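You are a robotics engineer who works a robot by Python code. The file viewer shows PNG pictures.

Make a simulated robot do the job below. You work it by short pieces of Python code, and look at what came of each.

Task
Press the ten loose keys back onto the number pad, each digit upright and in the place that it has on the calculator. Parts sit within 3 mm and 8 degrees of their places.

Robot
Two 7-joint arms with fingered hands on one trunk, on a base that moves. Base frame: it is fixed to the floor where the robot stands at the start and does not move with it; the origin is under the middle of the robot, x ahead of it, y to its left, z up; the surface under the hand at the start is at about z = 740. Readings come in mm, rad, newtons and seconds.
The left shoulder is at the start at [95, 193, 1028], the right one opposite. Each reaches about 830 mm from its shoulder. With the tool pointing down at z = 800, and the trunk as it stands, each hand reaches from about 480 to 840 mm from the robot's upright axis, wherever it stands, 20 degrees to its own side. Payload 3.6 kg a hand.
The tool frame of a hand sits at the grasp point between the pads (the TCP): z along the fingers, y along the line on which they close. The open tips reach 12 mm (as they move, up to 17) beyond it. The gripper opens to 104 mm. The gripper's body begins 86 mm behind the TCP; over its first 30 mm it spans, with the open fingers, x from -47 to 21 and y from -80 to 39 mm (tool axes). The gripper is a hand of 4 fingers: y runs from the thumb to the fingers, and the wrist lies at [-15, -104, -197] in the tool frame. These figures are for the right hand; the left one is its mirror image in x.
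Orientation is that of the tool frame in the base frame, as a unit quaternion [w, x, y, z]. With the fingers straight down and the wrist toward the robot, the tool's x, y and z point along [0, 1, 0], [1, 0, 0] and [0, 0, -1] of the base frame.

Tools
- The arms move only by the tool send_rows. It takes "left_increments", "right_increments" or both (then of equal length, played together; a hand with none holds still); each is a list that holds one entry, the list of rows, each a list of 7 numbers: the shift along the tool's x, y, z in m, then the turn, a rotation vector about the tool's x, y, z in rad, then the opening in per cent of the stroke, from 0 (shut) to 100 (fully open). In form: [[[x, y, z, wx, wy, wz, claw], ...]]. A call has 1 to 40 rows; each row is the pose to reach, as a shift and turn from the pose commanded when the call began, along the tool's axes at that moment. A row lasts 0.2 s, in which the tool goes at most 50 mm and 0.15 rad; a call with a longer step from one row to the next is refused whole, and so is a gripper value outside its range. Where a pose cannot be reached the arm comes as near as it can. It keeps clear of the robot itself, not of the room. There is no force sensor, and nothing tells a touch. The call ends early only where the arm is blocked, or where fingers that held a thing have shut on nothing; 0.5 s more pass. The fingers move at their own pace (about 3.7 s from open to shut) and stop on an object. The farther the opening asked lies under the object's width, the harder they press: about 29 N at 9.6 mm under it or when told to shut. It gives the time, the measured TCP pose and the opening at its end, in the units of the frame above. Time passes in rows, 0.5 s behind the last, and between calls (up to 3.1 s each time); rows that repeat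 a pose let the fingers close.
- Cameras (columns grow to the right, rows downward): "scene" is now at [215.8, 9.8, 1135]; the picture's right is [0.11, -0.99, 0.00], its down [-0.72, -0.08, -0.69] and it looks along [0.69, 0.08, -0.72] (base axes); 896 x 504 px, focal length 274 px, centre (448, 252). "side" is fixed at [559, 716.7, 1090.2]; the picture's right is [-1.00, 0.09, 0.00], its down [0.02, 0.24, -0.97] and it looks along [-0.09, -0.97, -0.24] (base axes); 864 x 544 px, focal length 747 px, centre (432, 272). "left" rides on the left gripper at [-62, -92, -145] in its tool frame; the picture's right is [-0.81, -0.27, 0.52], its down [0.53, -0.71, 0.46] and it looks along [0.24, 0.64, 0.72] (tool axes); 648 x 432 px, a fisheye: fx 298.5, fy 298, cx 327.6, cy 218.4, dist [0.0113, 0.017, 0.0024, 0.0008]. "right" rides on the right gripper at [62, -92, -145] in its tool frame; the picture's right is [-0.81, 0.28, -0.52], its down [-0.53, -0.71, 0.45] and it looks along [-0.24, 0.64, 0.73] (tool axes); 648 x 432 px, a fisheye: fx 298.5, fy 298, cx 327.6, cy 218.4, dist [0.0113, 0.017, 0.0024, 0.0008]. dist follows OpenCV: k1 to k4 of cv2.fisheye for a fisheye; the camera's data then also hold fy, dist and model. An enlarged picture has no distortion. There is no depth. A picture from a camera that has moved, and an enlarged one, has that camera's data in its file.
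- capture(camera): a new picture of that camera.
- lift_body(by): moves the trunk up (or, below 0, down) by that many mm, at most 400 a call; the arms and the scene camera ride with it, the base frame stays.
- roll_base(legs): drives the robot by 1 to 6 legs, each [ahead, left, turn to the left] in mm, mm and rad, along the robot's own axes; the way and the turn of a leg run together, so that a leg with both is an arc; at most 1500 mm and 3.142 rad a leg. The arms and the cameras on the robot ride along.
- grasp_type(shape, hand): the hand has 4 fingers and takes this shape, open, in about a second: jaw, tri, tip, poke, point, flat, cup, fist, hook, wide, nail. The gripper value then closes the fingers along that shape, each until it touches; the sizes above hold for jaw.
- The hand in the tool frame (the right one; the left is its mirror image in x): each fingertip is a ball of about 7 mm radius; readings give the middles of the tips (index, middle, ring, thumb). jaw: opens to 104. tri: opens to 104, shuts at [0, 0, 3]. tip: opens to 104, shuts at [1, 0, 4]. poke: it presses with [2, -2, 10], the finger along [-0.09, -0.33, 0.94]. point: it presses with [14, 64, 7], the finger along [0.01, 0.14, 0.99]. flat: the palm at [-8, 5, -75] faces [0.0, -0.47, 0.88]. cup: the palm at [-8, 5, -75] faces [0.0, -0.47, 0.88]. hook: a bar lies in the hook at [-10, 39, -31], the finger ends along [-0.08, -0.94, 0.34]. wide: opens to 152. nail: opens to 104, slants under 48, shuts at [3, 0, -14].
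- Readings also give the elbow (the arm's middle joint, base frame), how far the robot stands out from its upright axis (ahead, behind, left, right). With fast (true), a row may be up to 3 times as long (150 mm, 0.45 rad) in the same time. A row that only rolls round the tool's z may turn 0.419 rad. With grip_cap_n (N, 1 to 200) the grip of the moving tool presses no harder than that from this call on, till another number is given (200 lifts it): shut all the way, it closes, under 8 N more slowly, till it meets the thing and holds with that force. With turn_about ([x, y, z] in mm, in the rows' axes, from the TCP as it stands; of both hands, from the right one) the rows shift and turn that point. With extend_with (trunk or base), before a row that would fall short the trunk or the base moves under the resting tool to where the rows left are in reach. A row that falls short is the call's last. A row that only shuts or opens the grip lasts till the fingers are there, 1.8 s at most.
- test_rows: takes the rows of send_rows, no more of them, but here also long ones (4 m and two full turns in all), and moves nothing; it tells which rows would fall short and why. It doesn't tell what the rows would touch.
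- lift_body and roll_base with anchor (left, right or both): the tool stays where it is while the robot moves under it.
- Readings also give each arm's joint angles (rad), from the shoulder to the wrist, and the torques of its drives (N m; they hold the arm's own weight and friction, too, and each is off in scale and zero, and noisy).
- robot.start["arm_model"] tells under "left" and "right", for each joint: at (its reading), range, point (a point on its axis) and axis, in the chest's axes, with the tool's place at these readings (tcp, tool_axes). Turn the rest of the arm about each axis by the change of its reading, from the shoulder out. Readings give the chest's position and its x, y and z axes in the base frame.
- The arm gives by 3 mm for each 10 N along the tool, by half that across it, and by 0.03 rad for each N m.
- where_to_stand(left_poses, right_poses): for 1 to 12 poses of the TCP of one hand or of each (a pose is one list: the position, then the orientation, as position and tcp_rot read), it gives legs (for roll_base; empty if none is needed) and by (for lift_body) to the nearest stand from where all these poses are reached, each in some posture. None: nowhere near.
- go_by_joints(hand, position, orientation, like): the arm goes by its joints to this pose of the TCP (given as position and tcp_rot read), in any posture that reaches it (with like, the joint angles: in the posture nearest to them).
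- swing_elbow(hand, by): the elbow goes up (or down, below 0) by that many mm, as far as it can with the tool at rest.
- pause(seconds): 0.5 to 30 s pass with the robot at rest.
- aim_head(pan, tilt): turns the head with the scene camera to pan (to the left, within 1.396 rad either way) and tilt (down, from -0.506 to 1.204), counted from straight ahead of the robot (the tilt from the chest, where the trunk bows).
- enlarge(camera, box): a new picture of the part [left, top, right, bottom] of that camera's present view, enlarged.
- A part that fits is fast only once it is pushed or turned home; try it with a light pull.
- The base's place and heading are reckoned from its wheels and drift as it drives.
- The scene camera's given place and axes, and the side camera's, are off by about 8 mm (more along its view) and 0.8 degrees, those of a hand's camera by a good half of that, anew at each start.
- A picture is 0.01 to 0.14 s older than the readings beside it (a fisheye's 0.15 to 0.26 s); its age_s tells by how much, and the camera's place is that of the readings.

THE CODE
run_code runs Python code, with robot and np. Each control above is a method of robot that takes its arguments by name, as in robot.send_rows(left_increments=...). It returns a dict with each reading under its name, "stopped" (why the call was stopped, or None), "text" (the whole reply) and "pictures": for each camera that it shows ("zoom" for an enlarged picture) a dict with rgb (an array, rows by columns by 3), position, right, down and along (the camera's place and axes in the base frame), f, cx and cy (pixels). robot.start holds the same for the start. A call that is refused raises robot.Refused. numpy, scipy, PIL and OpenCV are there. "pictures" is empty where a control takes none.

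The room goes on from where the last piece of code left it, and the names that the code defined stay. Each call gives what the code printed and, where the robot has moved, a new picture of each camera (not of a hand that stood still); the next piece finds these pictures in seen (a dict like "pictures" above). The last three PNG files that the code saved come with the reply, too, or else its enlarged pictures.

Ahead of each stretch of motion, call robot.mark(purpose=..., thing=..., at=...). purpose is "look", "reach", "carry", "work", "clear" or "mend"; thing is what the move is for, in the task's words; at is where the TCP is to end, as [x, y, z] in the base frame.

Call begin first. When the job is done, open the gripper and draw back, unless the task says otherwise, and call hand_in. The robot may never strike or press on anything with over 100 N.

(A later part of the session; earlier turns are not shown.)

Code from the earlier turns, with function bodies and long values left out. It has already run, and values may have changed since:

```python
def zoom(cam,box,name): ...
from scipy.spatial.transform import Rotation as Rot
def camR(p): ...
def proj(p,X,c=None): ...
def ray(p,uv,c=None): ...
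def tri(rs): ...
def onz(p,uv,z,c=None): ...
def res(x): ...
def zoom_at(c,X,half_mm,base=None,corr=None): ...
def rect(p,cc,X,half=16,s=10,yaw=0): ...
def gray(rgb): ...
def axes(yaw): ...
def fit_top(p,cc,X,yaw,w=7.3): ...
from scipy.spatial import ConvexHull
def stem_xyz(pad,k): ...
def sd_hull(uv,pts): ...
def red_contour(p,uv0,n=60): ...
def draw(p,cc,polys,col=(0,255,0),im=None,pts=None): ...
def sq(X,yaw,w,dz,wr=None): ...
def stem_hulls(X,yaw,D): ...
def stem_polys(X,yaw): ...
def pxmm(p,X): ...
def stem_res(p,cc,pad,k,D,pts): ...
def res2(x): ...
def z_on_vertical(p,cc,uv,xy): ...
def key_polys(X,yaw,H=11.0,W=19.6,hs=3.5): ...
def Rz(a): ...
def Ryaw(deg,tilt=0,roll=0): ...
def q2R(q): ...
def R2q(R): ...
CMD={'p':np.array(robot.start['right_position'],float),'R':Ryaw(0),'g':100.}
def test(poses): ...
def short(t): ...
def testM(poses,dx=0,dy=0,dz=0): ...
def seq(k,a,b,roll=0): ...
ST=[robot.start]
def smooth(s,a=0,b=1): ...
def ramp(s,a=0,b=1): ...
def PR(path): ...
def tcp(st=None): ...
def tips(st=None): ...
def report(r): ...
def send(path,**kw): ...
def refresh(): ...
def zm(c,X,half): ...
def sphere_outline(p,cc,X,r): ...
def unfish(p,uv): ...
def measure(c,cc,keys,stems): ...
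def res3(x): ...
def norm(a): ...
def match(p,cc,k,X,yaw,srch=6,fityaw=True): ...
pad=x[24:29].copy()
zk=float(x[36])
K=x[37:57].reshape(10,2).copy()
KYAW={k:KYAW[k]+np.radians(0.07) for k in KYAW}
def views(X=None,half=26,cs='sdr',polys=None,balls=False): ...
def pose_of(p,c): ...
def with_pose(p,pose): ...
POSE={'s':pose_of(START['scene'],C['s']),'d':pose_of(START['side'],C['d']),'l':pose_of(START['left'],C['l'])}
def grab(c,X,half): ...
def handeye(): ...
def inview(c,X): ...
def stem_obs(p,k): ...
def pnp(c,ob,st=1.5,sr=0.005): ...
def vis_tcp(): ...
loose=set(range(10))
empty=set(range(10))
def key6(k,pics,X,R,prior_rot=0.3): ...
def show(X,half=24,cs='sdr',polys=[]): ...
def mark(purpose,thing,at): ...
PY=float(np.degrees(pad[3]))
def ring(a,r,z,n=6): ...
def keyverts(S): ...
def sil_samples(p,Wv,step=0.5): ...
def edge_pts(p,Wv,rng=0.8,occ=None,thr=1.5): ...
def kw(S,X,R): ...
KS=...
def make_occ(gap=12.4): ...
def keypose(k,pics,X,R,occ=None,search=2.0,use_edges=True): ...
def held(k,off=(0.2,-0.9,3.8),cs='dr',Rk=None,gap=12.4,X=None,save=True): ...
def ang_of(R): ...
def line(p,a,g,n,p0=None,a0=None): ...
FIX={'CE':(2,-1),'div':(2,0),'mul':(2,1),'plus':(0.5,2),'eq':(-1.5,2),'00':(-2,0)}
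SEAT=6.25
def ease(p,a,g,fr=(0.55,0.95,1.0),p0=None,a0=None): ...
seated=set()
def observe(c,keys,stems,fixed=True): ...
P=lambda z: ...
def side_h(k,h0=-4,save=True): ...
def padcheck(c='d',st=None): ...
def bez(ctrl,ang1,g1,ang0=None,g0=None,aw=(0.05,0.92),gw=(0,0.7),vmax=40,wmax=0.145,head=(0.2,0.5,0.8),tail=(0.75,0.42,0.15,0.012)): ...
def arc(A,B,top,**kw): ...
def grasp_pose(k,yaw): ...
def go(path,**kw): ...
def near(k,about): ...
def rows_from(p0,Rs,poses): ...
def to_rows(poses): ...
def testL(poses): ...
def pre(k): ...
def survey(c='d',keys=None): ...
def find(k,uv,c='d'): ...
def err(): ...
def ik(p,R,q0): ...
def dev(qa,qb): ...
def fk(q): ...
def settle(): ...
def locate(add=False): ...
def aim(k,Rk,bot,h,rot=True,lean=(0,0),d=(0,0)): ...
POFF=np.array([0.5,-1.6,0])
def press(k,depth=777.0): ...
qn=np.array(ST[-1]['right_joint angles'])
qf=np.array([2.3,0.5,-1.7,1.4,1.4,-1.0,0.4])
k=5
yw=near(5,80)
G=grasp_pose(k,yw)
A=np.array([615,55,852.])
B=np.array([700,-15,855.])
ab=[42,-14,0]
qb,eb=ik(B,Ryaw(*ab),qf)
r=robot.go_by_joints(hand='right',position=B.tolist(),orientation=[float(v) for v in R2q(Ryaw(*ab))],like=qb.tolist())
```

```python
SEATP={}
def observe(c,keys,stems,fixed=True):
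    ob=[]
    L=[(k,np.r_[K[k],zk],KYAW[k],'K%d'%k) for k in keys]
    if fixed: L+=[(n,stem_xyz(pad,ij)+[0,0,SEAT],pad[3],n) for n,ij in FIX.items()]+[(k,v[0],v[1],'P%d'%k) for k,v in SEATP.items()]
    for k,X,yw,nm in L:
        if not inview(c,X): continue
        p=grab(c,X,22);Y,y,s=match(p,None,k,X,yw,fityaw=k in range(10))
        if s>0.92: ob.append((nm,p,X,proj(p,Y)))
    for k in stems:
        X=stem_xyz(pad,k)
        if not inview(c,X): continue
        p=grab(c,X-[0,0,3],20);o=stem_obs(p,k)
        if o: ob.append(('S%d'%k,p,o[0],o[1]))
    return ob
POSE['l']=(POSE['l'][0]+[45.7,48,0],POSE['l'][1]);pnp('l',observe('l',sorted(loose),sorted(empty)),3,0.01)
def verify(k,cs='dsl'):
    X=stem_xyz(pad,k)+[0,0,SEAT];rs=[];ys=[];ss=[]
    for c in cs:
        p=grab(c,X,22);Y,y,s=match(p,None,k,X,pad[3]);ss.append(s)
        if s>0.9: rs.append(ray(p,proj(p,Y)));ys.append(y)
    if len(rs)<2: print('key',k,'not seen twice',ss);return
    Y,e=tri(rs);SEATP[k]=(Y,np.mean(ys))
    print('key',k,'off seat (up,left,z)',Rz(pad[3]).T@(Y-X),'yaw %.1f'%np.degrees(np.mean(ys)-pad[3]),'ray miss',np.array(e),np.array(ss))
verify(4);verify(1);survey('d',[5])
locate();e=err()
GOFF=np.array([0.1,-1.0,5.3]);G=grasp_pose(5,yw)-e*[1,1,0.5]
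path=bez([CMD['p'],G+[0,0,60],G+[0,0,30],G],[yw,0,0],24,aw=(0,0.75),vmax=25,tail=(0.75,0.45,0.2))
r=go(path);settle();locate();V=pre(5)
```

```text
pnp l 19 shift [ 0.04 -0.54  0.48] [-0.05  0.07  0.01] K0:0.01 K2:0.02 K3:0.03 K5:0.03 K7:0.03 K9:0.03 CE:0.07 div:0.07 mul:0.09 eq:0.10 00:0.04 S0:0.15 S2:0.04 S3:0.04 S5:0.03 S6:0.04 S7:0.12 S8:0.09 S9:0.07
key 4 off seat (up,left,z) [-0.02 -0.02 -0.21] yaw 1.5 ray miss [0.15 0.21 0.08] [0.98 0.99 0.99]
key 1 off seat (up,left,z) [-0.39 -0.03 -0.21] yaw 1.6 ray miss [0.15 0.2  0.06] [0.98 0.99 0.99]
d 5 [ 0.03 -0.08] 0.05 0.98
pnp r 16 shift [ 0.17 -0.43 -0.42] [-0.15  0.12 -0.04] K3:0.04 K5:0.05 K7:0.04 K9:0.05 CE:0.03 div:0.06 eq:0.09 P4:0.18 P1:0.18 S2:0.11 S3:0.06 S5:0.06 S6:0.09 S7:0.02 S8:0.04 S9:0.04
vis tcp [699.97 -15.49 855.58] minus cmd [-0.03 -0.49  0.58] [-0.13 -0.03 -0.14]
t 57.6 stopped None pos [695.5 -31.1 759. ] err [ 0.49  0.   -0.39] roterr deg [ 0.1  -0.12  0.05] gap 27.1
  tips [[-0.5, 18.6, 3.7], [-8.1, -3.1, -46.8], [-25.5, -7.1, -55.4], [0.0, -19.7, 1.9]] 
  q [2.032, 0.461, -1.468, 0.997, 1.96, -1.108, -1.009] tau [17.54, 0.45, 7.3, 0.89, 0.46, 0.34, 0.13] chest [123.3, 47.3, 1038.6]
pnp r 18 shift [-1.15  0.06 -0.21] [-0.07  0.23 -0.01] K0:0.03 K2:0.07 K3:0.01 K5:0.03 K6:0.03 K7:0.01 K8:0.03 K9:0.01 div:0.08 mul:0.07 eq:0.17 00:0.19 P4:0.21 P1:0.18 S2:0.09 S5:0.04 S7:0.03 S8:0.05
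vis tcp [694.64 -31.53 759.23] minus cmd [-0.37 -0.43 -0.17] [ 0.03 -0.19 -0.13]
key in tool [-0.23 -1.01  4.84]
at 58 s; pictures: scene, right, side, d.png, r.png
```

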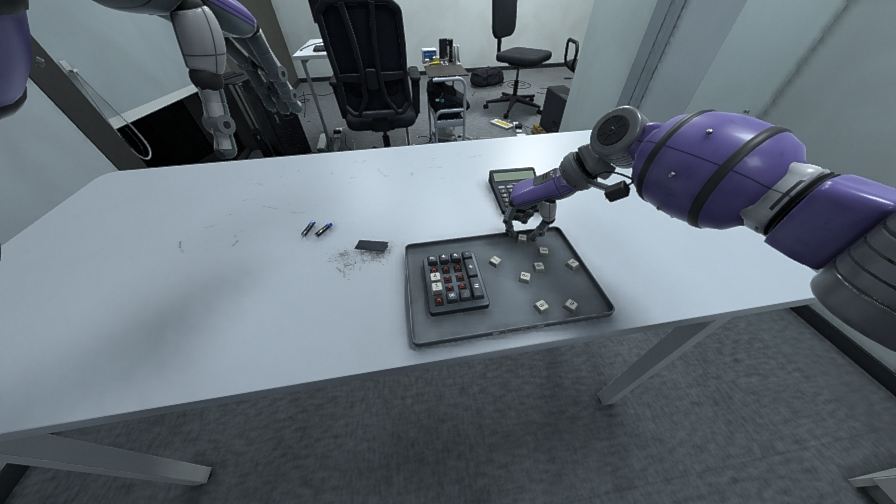

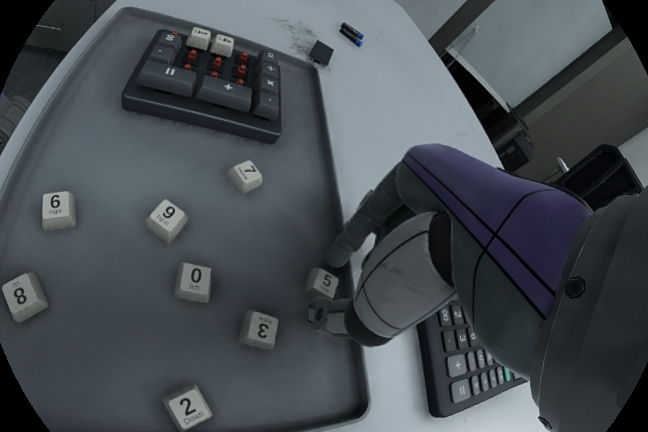

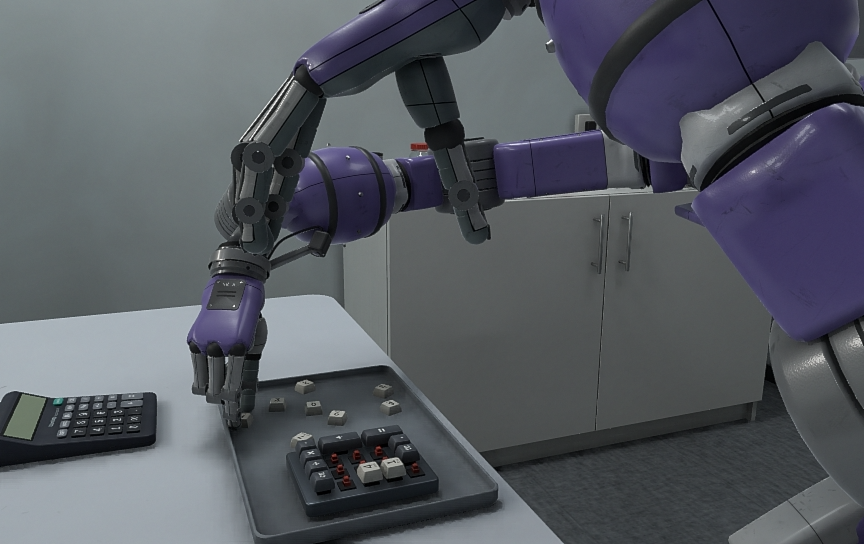

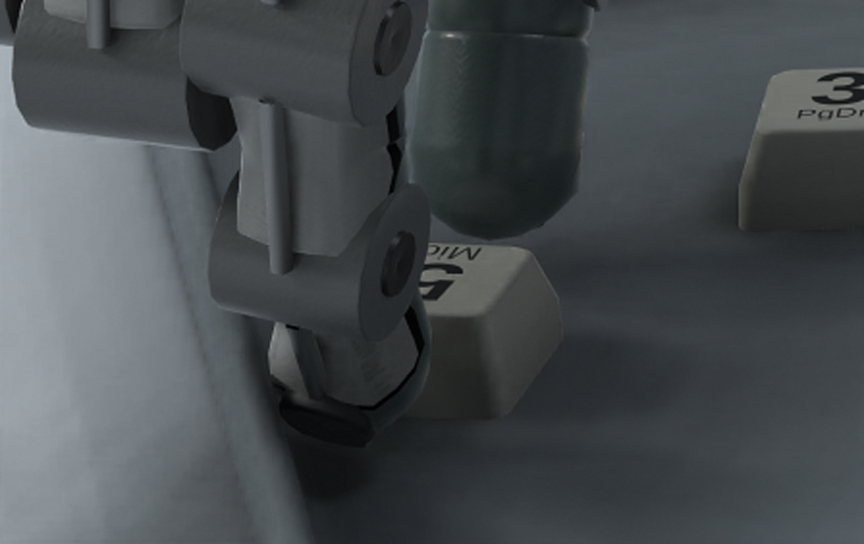

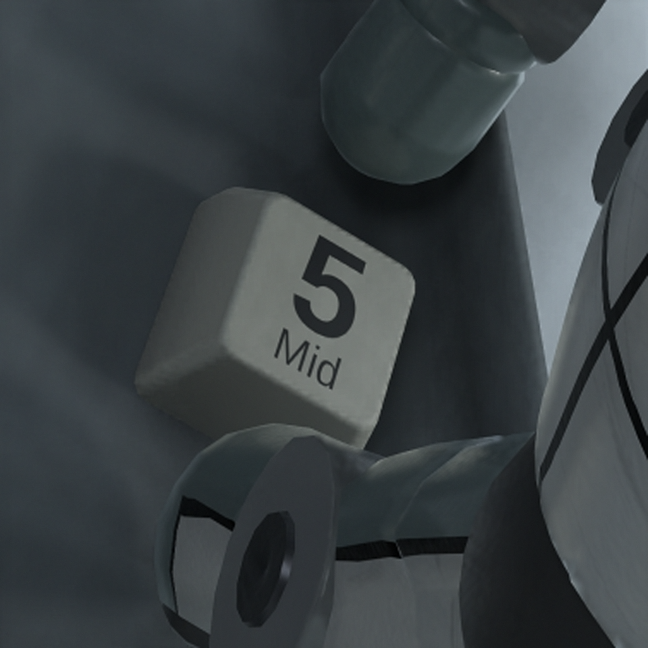

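```python
def repnp(cs='sl'):
    sp=dict(SEATP);SEATP.clear()
    for c in cs:
        ob=observe(c,sorted(loose),sorted(empty))
        if len(ob)>=4: pnp(c,ob,1,0.003)
    SEATP.update(sp)
repnp();verify(4,'dslr');verify(1,'dslr')
EPAD=np.array([-0.3,0.3,0])
def carry(k,yaw1,h,cap=3,top=822):
    p,R=vis_tcp();off=R.T@(np.r_[K[k],zk]-p);off[1]=-1.3;off[2]+=0.5
    r=send([(CMD['p'],CMD['ang'],0)],grip_cap_n=cap);loose.discard(k)
    assert r['right_finger_gap']>6,'no key'
    B=stem_xyz(pad,k)+[0,0,KS[5]+h]-Ryaw(yaw1)@off-EPAD
    mark('carry','key %d'%k,B-[0,0,4])
    r=go(bez(arc(CMD['p'],B,top),[yaw1-1,0,0],0,aw=(0.1,0.85),head=(0.1,0.35,0.7),tail=(0.7,0.4,0.15)));settle();locate()
    return off
off=carry(5,PY,3.0);X,Rk,bot=held(5,off)
```

```text
pnp s 20 shift [ 0.01  0.06 -0.27] [ 0.03 -0.    0.  ] K0:0.01 K2:0.00 K3:0.02 K5:0.03 K6:0.02 K7:0.01 K8:0.03 K9:0.01 CE:0.02 div:0.01 eq:0.05 00:0.06 S0:0.06 S2:0.02 S3:0.09 S5:0.01 S6:0.07 S7:0.06 S8:0.02 S9:0.10
pnp l 19 shift [ 0.01  0.02 -0.07] [ 0.01  0.   -0.  ] K0:0.02 K2:0.02 K3:0.03 K5:0.04 K7:0.03 K9:0.03 CE:0.06 div:0.07 mul:0.09 eq:0.10 00:0.05 S0:0.17 S2:0.04 S3:0.04 S5:0.01 S6:0.04 S7:0.12 S8:0.10 S9:0.08
key 4 off seat (up,left,z) [ 0.07  0.07 -0.01] yaw 1.5 ray miss [0.03 0.07 0.04 0.05] [0.98 0.99 0.99 0.98]
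key 1 off seat (up,left,z) [-0.3   0.06 -0.02] yaw 1.6 ray miss [0.06 0.07 0.05 0.06] [0.98 1.   0.99 0.97]
t 59.4 stopped None pos [696.6 -31.  759.3] err [ 1.59  0.1  -0.09] roterr deg [ 0.09 -0.24 -0.17] gap 7.2
  tips [[1.6, 10.2, 4.3], [-7.9, -2.8, -50.7], [-25.1, -6.5, -59.7], [0.2, -14.9, 2.4]] 
  q [2.032, 0.461, -1.468, 0.998, 1.96, -1.108, -1.007] tau [16.95, -0.43, 6.74, 1.32, 0.43, 0.0, 0.17] chest [123.2, 47.4, 1038.7]
t 60.8 stopped stopped in row 5 (right hand): the held thing left the tool; the commanded pose is now the measured one pos [662.7   1.8 806.9] err [  95.1  -100.79   20.89] roterr deg [-0.38  0.29 47.97] gap 0.0
  tips [[2.0, 3.5, 4.3], [-8.8, -2.7, -47.9], [-24.3, -6.8, -57.2], [0.1, -6.7, 2.6]] 
  q [2.185, 0.581, -1.604, 1.428, 1.749, -0.908, -0.326] tau [16.42, -0.73, 8.62, -0.09, 0.25, 0.32, 0.07] chest [124.7, 47.4, 1039.6]
Traceback (most recent call last):
  File "code52", line 16, in carry
    r=go(bez(arc(CMD['p'],B,top),[yaw1-1,0,0],0,aw=(0.1,0.85),head=(0.1,0.35,0.7),tail=(0.7,0.4,0.15)));settle();locate()
                                                                                                                 ~~~~~~^^
  File "code45", line 6, in locate
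    ob=observe('r',sorted(loose),sorted(empty));pnp('r',ob)
                                                ~~~^^^^^^^^
  File "code20", line 45, in pnp
    so=least_squares(f,np.zeros(6),x_scale='jac',loss='soft_l1',f_scale=2)
  File "code20", line 44, in <lambda>
    f=lambda z:np.r_[np.concatenate([(proj(p,X,z)-uv)/pxmm(p,X)/0.06 for n,p,X,uv in ob]),z[:3]/st,z[3:]/sr]
                     ~~~~~~~~~~~~~~^^^^^^^^^^^^^^^^^^^^^^^^^^^^^^^^^^^^^^^^^^^^^^^^^^^^^^
ValueError: need at least one array to concatenate
at 61 s; pictures: scene, right, side, 977_zoom.png, 978_zoom.png, 979_zoom.png
```

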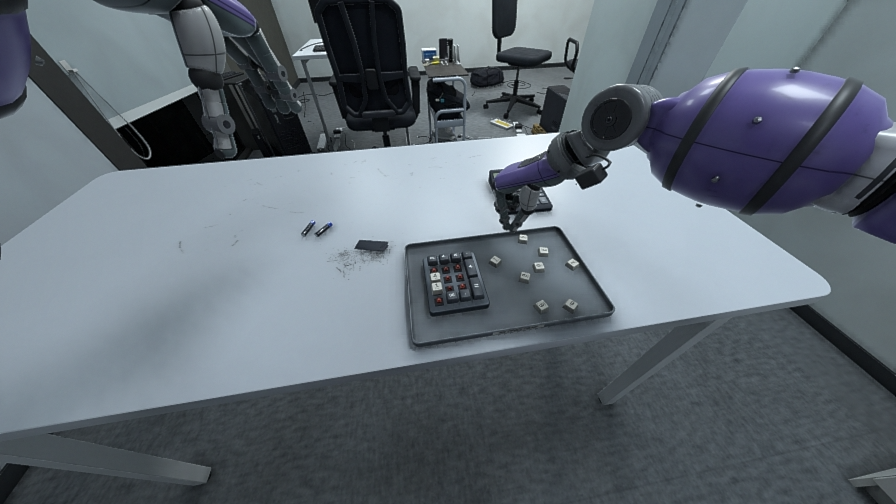

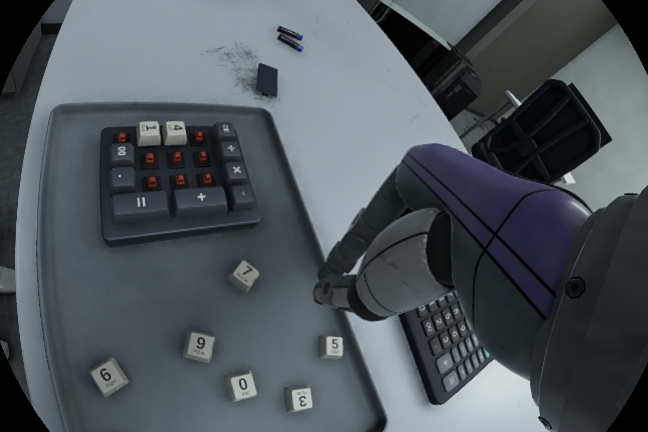

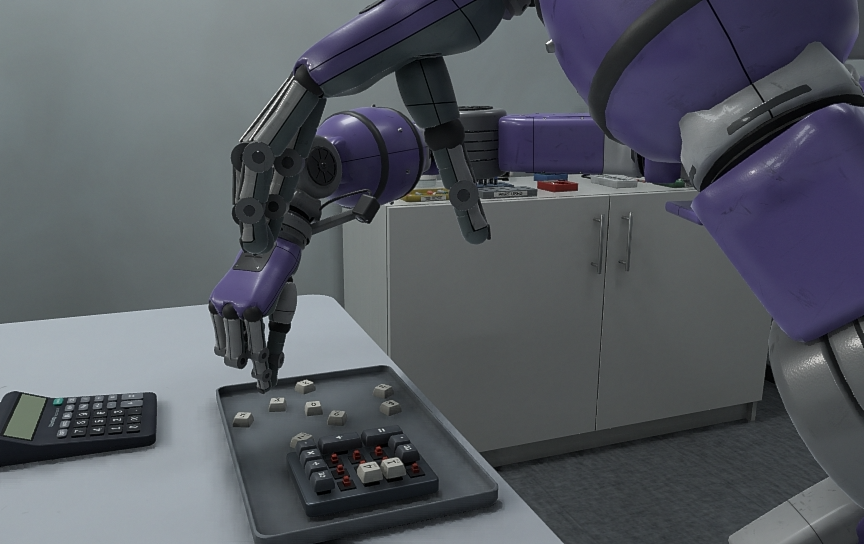

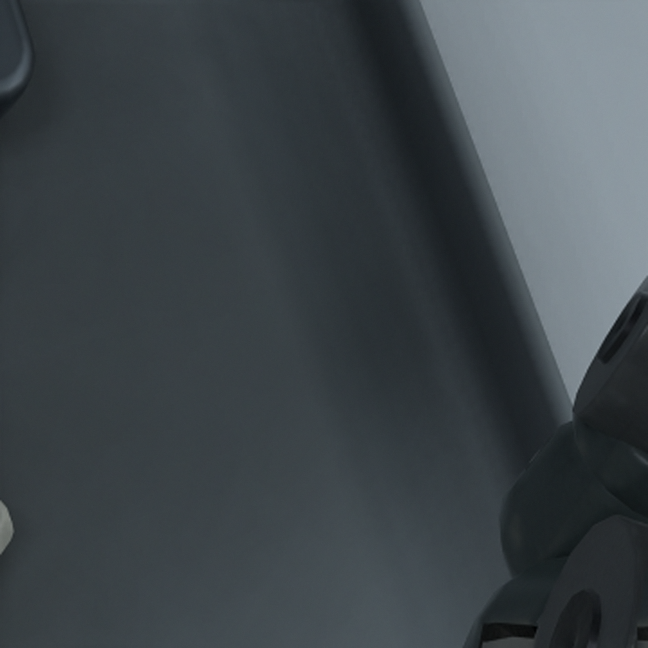

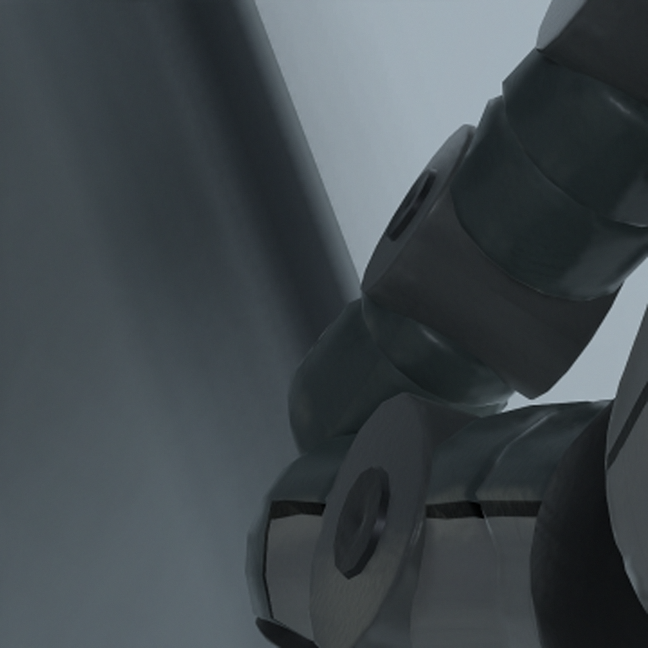

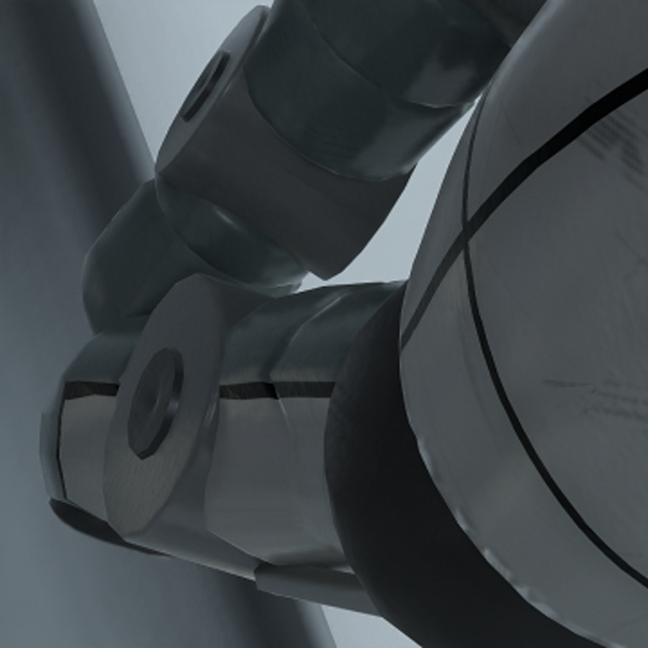

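```python
def resync():
    p,R=tcp();CMD['p']=p;CMD['ang']=np.array([np.degrees(np.arctan2(R[1,1],R[0,1])),0,0]);CMD['ang']=ang_of(R);CMD['R']=Ryaw(*CMD['ang'])
    locate();p,R=vis_tcp();CMD['p']=p;CMD['ang']=ang_of(R);CMD['R']=Ryaw(*CMD['ang'])
_send=send
def send(path,**kw):
    r=_send(path,**kw)
    if r['stopped']: raise RuntimeError('stopped: resync')
    return r
resync();print(CMD)
X=np.r_[K[5],zk];Y,y,s=match(grab('r',X,22),None,5,X,KYAW[5]);print(Y-X,np.degrees(y),s)
Y,y,s=find(5,(242,416));print(Y-X,np.degrees(y),s)
Y,y,s=match(grab('r',Y,22),None,5,Y,y);print(Y-X,np.degrees(y),s)
assert s>0.93
K[5]=Y[:2];KYAW[5]=y;loose.add(5)
def grasp_pose(k,yaw,tilt=0,g=3.3): return np.r_[K[k],zk]-Ryaw(yaw,tilt)@np.array([0.2,-1.5,g])
yw=near(5,80);G=grasp_pose(5,yw,-5,3.3);mark('mend','key 5',G)
path=bez([CMD['p'],G+[0,0,45],G+[0,0,25],G],[yw,-5,0],24,g0=24,aw=(0,0.7),vmax=16,tail=(0.75,0.45,0.2))
r=go(path);settle();locate();V=pre(5)
```

```text
pnp r 20 shift [-0.27 -1.61 -0.04] [-0.09  0.15 -0.04] K0:0.03 K3:0.07 K6:0.05 K7:0.03 K9:0.02 CE:0.03 div:0.03 mul:0.04 eq:0.03 00:0.18 P4:0.04 P1:0.03 S0:0.12 S2:0.05 S3:0.04 S5:0.04 S6:0.07 S7:0.04 S8:0.04 S9:0.04
vis tcp [662.73   2.79 807.58] minus cmd [-0.07  1.09  0.78] [-0.08 -0.14 -0.08]
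{'p': array([662.73,   2.79, 807.58]), 'R': array([[-0.89,  0.45, -0.  ],
       [ 0.45,  0.89, -0.01],
       [-0.  , -0.01, -1.  ]]), 'g': 0.0, 'ang': array([63.2 ,  0.39, -0.02])}
[-0.55 -1.44  0.  ] 82.54784389472519 0.9874153830599492
[-0.63 -1.43  0.  ] 82.50521507029805 0.9800624038533947
[-0.55 -1.44  0.  ] 82.56295094822053 0.987431690088049
t 63.5 stopped None pos [695.8 -33.5 758.5] err [ 1.29 -0.67  0.7 ] roterr deg [ 0.05 -0.14 -0.03] gap 23.4
  tips [[0.1, 21.2, 5.3], [-8.0, -3.9, -47.4], [-25.4, -7.1, -55.9], [-0.4, -19.4, 2.8]] 
  q [1.983, 0.471, -1.395, 0.958, 2.019, -1.133, -1.136] tau [17.33, -0.62, 6.69, 1.86, 0.46, 0.16, 0.13] chest [124.9, 47.3, 1039.6]
pnp r 18 shift [ 0.15 -0.26 -0.05] [-0.01  0.13 -0.1 ] K0:0.00 K2:0.05 K3:0.05 K5:0.09 K6:0.02 K7:0.00 K8:0.05 K9:0.05 div:0.06 mul:0.05 eq:0.12 00:0.21 P4:0.01 P1:0.07 S2:0.10 S5:0.05 S7:0.04 S8:0.04
vis tcp [694.91 -32.63 758.3 ] minus cmd [0.4  0.2  0.49] [ 0.01 -0.17 -0.01]
key in tool [ 0.58 -1.79  3.77]
at 64 s; pictures: scene, right, side, d.png, r.png
```

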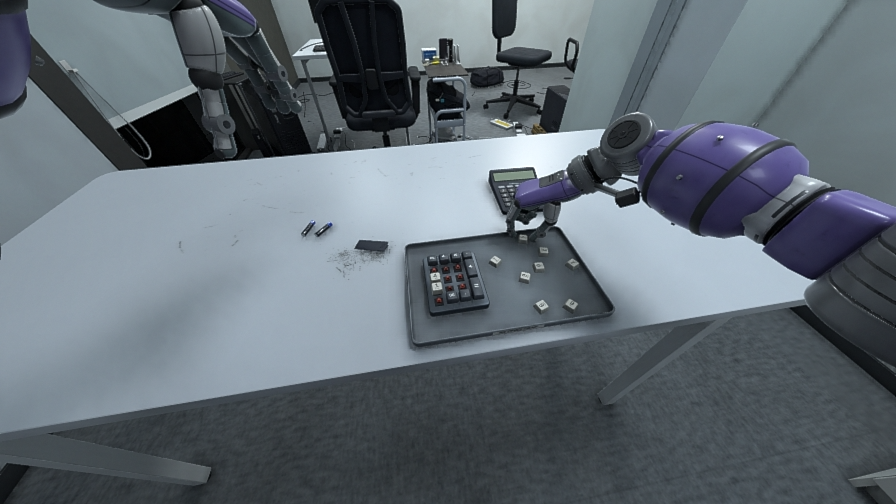

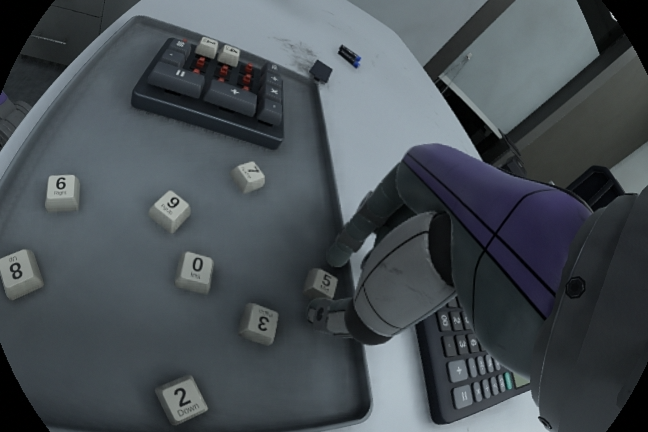

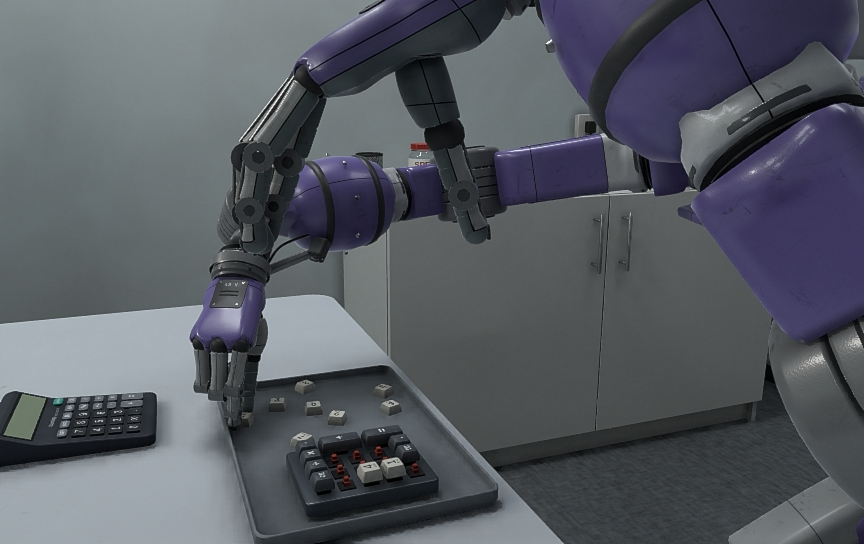

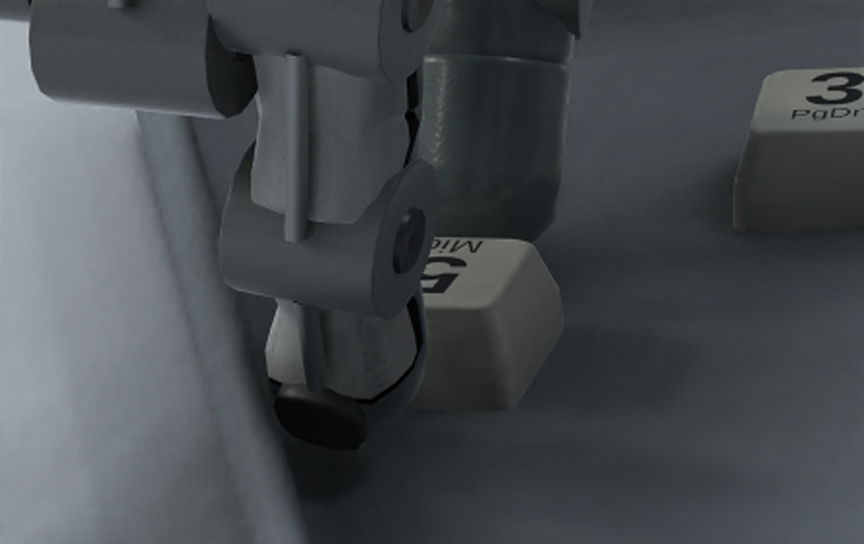

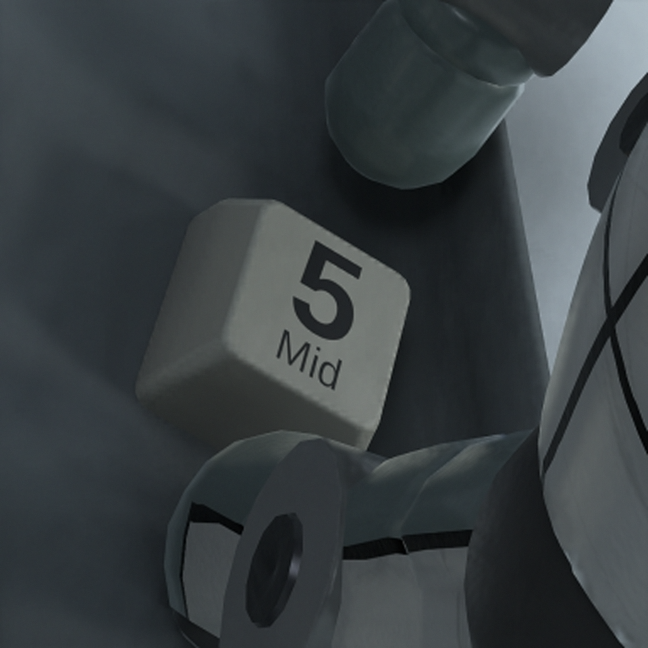

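```python
def shut(k,cap=3):
    r=send([(CMD['p'],CMD['ang'],0)],grip_cap_n=cap);loose.discard(k)
    assert r['right_finger_gap']>6,'no key'
    p,R=vis_tcp();off=R.T@(np.r_[K[k],zk]-p);off[1]=-1.5;off[2]+=0.4;return off
def carry(k,off,yaw1,h,top=822,tilt=None):
    tilt=CMD['ang'][1] if tilt is None else tilt
    B=stem_xyz(pad,k)+[0,0,KS[5]+h]-Ryaw(yaw1,tilt)@off-EPAD
    mark('carry','key %d'%k,B-[0,0,4])
    p0=CMD['p'];path=[(p0+[0,0,z],CMD['ang'],0) for z in (2,6)]
    path+=bez(arc(p0+[0,0,6],B,top),[yaw1-1,tilt,0],0,aw=(0.05,0.85),head=(0.22,0.45,0.75),tail=(0.7,0.4,0.15))
    r=go(path);settle();locate()
EPAD=np.array([0.,0.8,0.3])
off=shut(5);show(np.r_[K[5],zk],20,'s');carry(5,off,PY,3.0);X,Rk,bot=held(5,off)
```

```text
t 65.3 stopped None pos [695.6 -33.9 758.4] err [ 1.09 -1.07  0.6 ] roterr deg [ 0.04 -0.25 -0.03] gap 8.6
  tips [[1.2, 10.5, 4.8], [-8.5, -3.2, -50.6], [-24.7, -6.3, -60.0], [0.6, -14.6, 3.4]] 
  q [1.983, 0.473, -1.395, 0.96, 2.019, -1.133, -1.136] tau [16.53, 0.33, 6.54, 1.34, 0.36, 0.05, 0.14] chest [124.8, 47.3, 1039.6]
t 68.7 stopped None pos [565.9 103.1 783.3] err [-1.47  1.84 -1.35] roterr deg [ 0.01 -0.23  0.14] gap 8.3
  tips [[1.2, 10.5, 4.8], [-8.9, -3.3, -52.8], [-24.7, -6.2, -60.9], [0.6, -14.6, 3.4]] 
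  q [2.196, 0.367, -1.749, 1.99, 0.738, -1.311, 1.527] tau [13.69, -0.26, 8.5, 0.71, -0.66, -0.04, 0.11] chest [124.9, 47.2, 1040.0]
pnp r 12 shift [-0.78  0.28  0.6 ] [ 0.23 -0.06  0.03] K0:0.01 K2:0.02 K9:0.03 CE:0.02 eq:0.05 00:0.05 P1:0.04 S0:0.13 S2:0.08 S3:0.09 S7:0.04 S9:0.03
vis tcp [567.72 102.23 783.85] minus cmd [ 0.35  0.97 -0.8 ] [ 0.15 -0.13  0.14]
key 5 in tool [ 0.71 -2.26  4.28] rot vs pad (about up,left,z) [ 1.07 -1.53  0.89] bottom-stem (up,left,z) [-0.07  0.42  1.72] top z 779.38 [0.91 0.96] [(66.0, 0.14), (64.0, 0.06)]
at 69 s; pictures: scene, right, side, s.png, d.png, r.png
```

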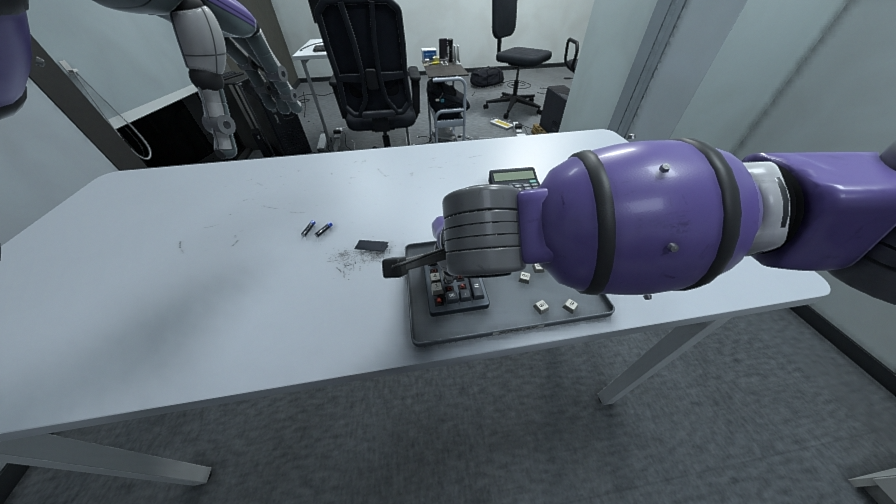

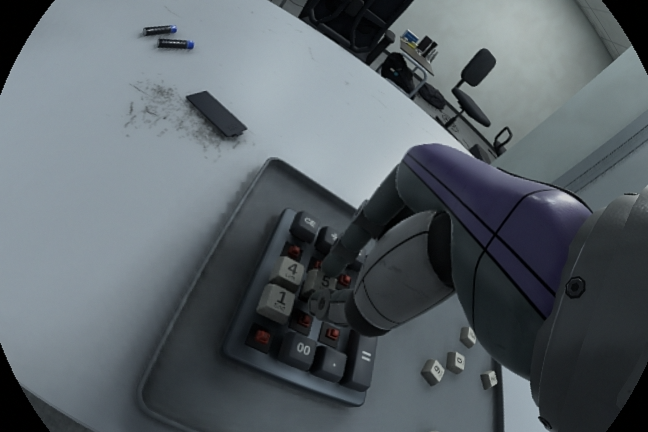

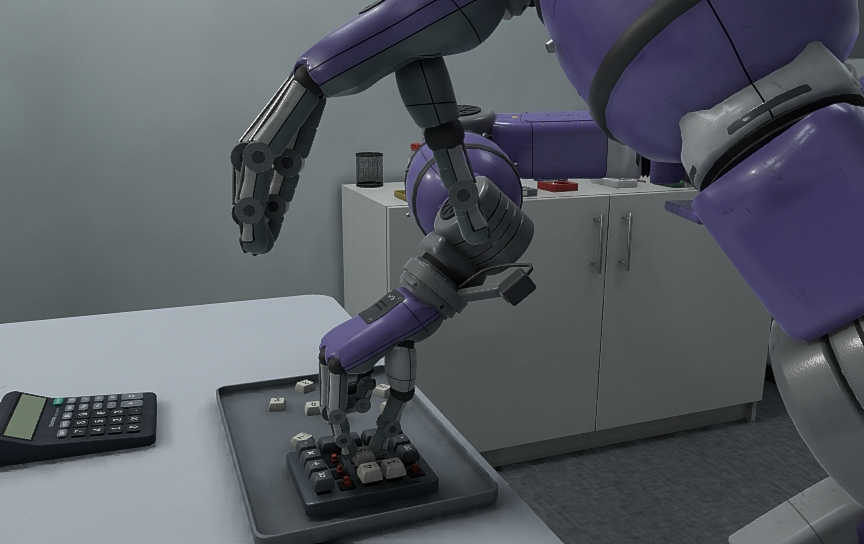

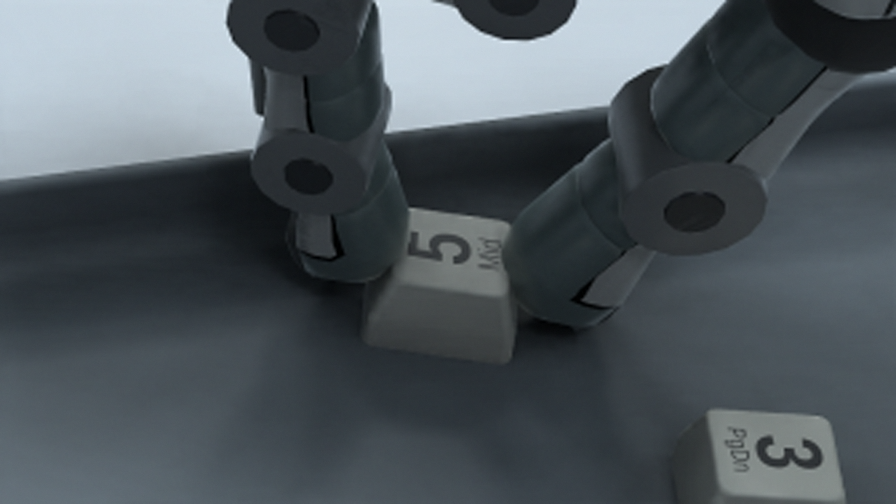

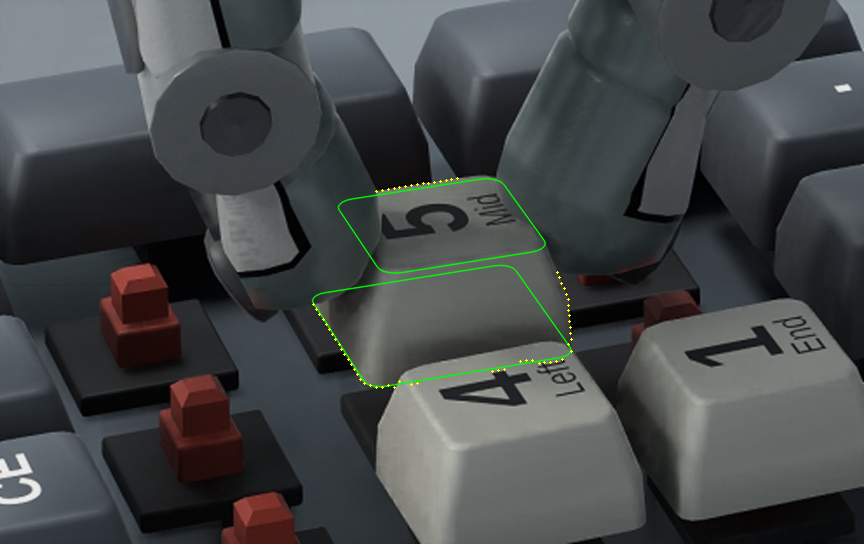

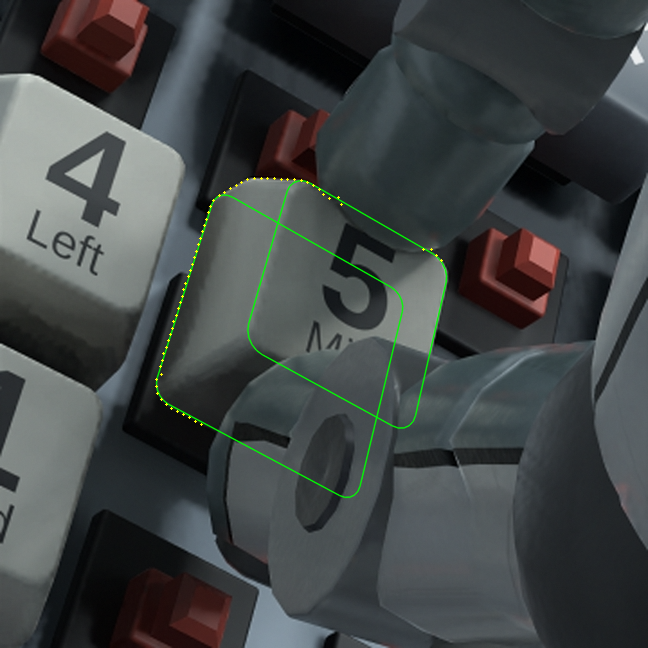

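```python
_make_occ=make_occ
def make_occ(gap=12.4):
    o1=_make_occ(gap)
    blocks=[kw(KS,stem_xyz(pad,k)+[0,0,SEAT],Rz(pad[3])) for k in list(seated)+[(2,-1),(2,0),(2,1),(2,2),(1,2),(0.5,2),(0,2),(-1,2),(-1.5,2),(-2,2),(-2,0),(-2,1)]]
    eqs=[ConvexHull(b).equations for b in blocks]
    def occ(p,Q):
        m=o1(p,Q);d=p['position']-Q;d/=np.linalg.norm(d,axis=-1,keepdims=True)
        low=np.where(Q[:,2]<pad[2]+SEAT+0.3)[0]
        if 0<len(low)<600:
            S=Q[low][:,None]+np.arange(1,30,0.7)[None,:,None]*d[low][:,None]
            for e in eqs: m[low]|=((S@e[:,:3].T+e[:,3]).max(-1)<0.5).any(1)
        return m
    return occ
def setdown(k,Rk,bot,h,**kw):
    p,a=aim(k,Rk,bot,h,**kw);print('correction',p-CMD['p'],a-CMD['ang'])
    r=go(ease(p,a,0,(0.6,1,1))+[(p,a,19)],grip_cap_n=1.5);empty.discard(k);locate()
    return held(k,X=stem_xyz(pad,k)+[0,0,7.5],gap=17,cs=CS)
def ok_on_stem(k,Rk,bot):
    d=bot-stem_xyz(pad,k);return np.hypot(*d[:2])<0.7 and d[2]<-2 and np.degrees(Rot.from_matrix(Rz(pad[3]).T@Rk).magnitude())<5
CS='dr'
X,Rk,bot=held(5,off,save=False)
X,Rk,bot=setdown(5,Rk,bot,-0.3,rot=False)
if ok_on_stem(5,Rk,bot): r=press(5)
```

```text
key 5 in tool [ 0.71 -2.25  4.28] rot vs pad (about up,left,z) [ 1.2  -1.41  0.99] bottom-stem (up,left,z) [-0.09  0.43  1.72] top z 779.38 [0.91 0.96] [(49.0, 0.13), (64.0, 0.06)]
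correction [ 0.21 -0.39 -2.02] [ 0. -0. -0.]
t 71.3 stopped None pos [568.2 102.2 782.2] err [ 0.62  1.33 -0.43] roterr deg [ 0.01 -0.23  0.14] gap 17.6
  tips [[-0.2, 17.2, 5.1], [-7.4, -3.4, -47.1], [-25.1, -7.3, -56.7], [0.0, -18.1, 2.9]] 
  q [2.194, 0.368, -1.749, 1.99, 0.735, -1.309, 1.525] tau [13.71, -0.45, 8.44, 0.65, -0.68, -0.09, 0.14] chest [124.9, 47.3, 1039.9]
pnp r 11 shift [-0.1  -0.1   0.13] [ 0.21 -0.09  0.  ] K0:0.02 K2:0.03 K9:0.05 CE:0.04 eq:0.07 00:0.03 P1:0.05 S0:0.11 S7:0.03 S8:0.06 S9:0.04
vis tcp [567.99 101.63 782.63] minus cmd [0.41 0.76 0.  ] [ 0.14 -0.09  0.15]
key 5 in tool [ 1.23 -2.24  7.27] rot vs pad (about up,left,z) [ 0.61 -0.36 -0.43] bottom-stem (up,left,z) [ 0.11  0.2  -2.48] top z 775.19 [0.98 0.94] [(86.0, 0.05), (89.0, 0.08)]
t 74.0 stopped None pos [568.2 103.  780.2] err [0.81 1.48 3.2 ] roterr deg [ 0.02 -0.16 -0.06] gap 0.0
  tips [[1.6, 3.1, 4.1], [-8.7, -4.0, -55.5], [-24.7, -5.5, -63.3], [-0.1, -7.8, 4.0]] 
  q [2.196, 0.356, -1.721, 1.922, 0.859, -1.288, 1.431] tau [11.11, -1.16, 5.61, 0.32, 0.13, -0.1, 0.03] chest [124.3, 47.1, 1040.0]
pressed: bottom edge 0.6
at 74 s; pictures: scene, right, side, r.png, d.png
```

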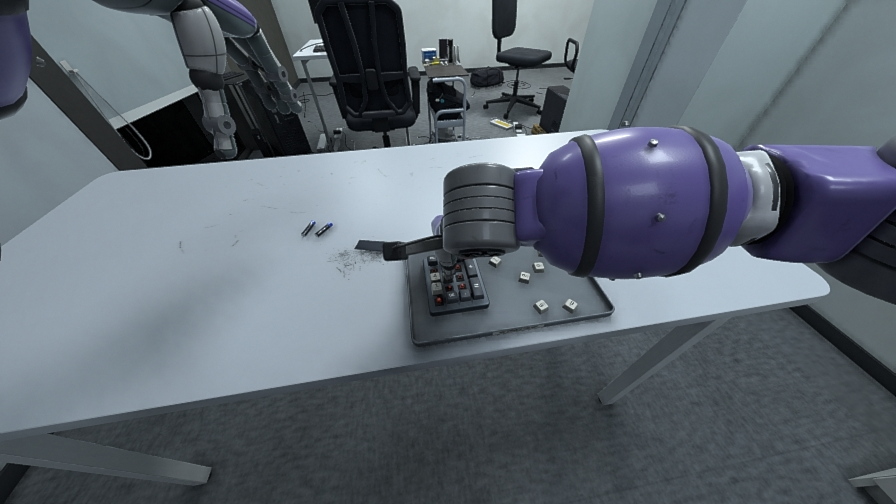

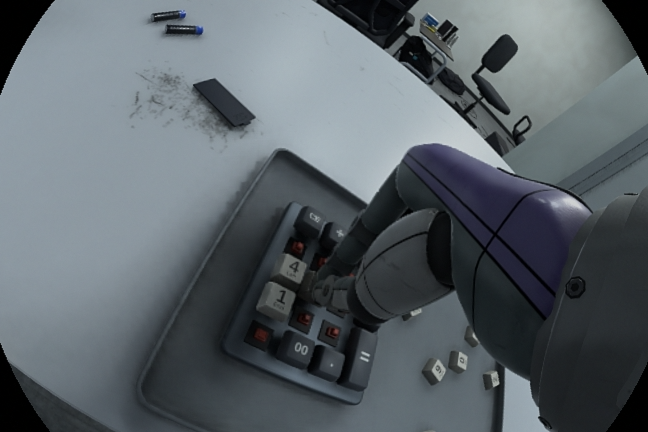

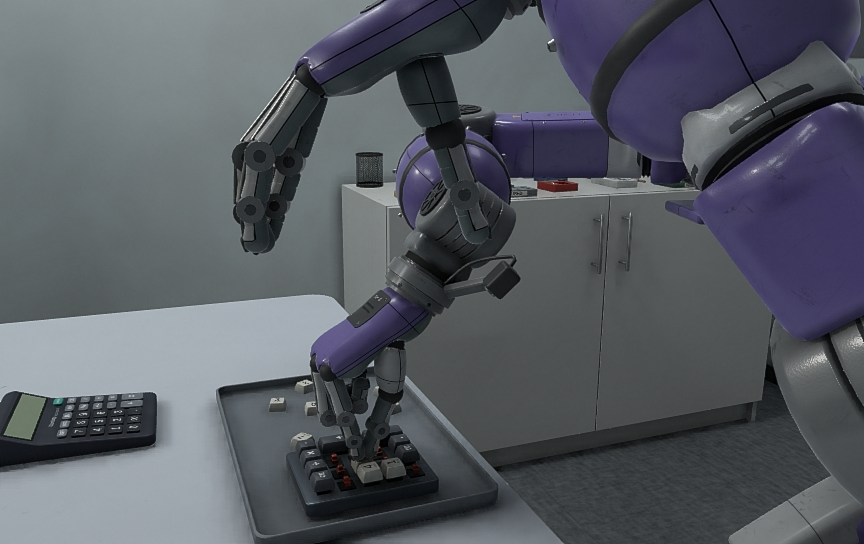

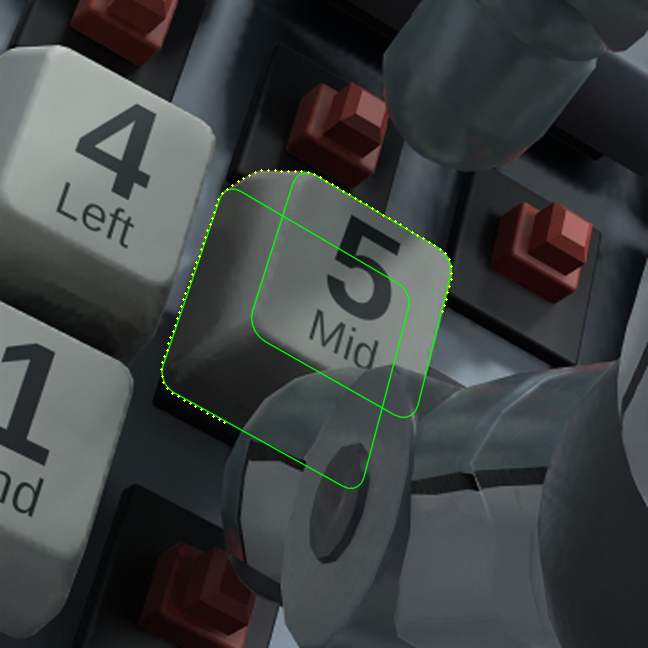

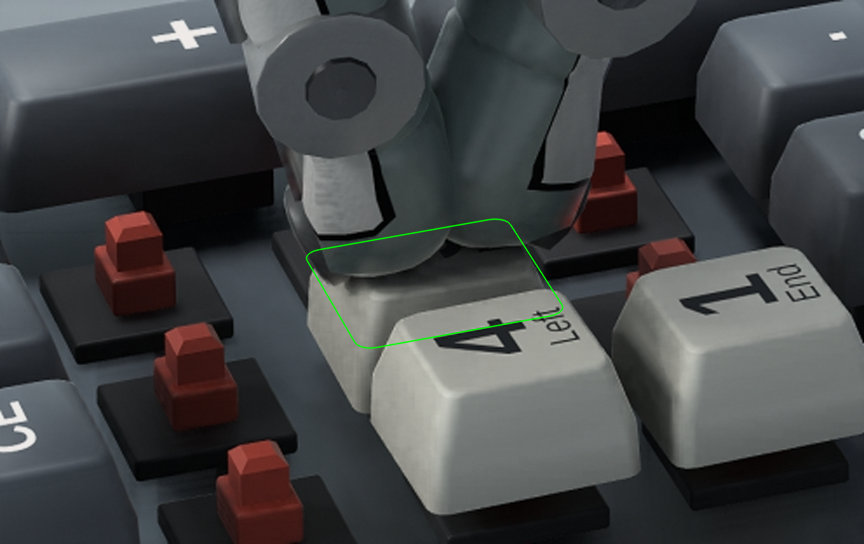

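```python
seated.add(5)
def reach_path(k,about,tilt,g,e=np.zeros(3),top=825,dz=0):
    yw=near(k,about);G=grasp_pose(k,yw,tilt,g)-e;p0=CMD['p']
    path=[(p0+[0,0,7],CMD['ang'],CMD['g'])]
    path+=bez(arc(p0+[0,0,7],G+[0,0,14],top),[yw,tilt,0],24,aw=(0.05,0.88),gw=(0.05,0.3),head=(0.3,0.6,0.85),tail=(0.75,0.5,0.3))
    return path+[(G+[0,0,z],np.array([yw,tilt,0]),24) for z in (7,2.5,0)],G,yw
for k,ab,tl,y1 in ((7,145,0,PY+90),(7,-35,0,PY-90),(8,52,-5,PY+90)):
    path,G,yw=reach_path(k,ab,tl,3.2)
    B=stem_xyz(pad,k)+[0,0,14]
    ext=[(G+[0,0,50],np.array([yw,tl,0]),0),(B+[0,0,30],np.array([y1,tl,0]),0),(B,np.array([y1,tl,0]),0)]
    print(k,ab,len(path),short(test(PR(path+ext))))
    q0=np.array([2.1,0.3,-1.5,0.9,2.0,-1.5,-1.8]) if y1>0 else np.array([2.2,0,-1.7,1.5,1.4,-1.9,2.7])
    print(ik(G,Ryaw(yw,tl),q0),ik(G+[0,0,50],Ryaw(yw,tl),q0),ik(B,Ryaw(y1,tl),q0))
```

```text
7 145 23 every row is in reach
(array([ 2.07,  0.02, -1.5 ,  0.47,  2.02, -1.79, -2.05]), np.float64(0.00556091830109965)) (array([ 2.15,  0.06, -1.5 ,  0.56,  2.07, -1.84, -1.97]), np.float64(0.003719087576319658)) (array([ 2.07,  0.26, -1.51,  1.27,  1.95, -1.15, -0.96]), np.float64(0.0003737214452775649))
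7 -35 14 every row is in reach
(array([ 2.15,  0.28, -1.72,  1.64,  0.91, -1.67,  1.99]), np.float64(0.0014351412591688227)) (array([ 2.26,  0.29, -1.7 ,  1.66,  1.01, -1.71,  1.97]), np.float64(0.0014794341174753846)) (array([ 2.18, -0.23, -1.7 ,  1.08,  1.26, -2.  ,  2.55]), np.float64(0.0016590414552508515))
8 52 13 every row is in reach
(array([ 1.94,  1.14, -1.53,  2.07,  1.35, -0.71,  0.03]), np.float64(0.004446763810214833)) (array([ 2.06,  1.16, -1.5 ,  2.1 ,  1.46, -0.81,  0.03]), np.float64(0.004375528740163411)) (array([ 2.05,  0.33, -1.51,  1.27,  2.06, -1.13, -1.07]), np.float64(0.0005576930287715573))
at 74 s; pictures: scene, side
```

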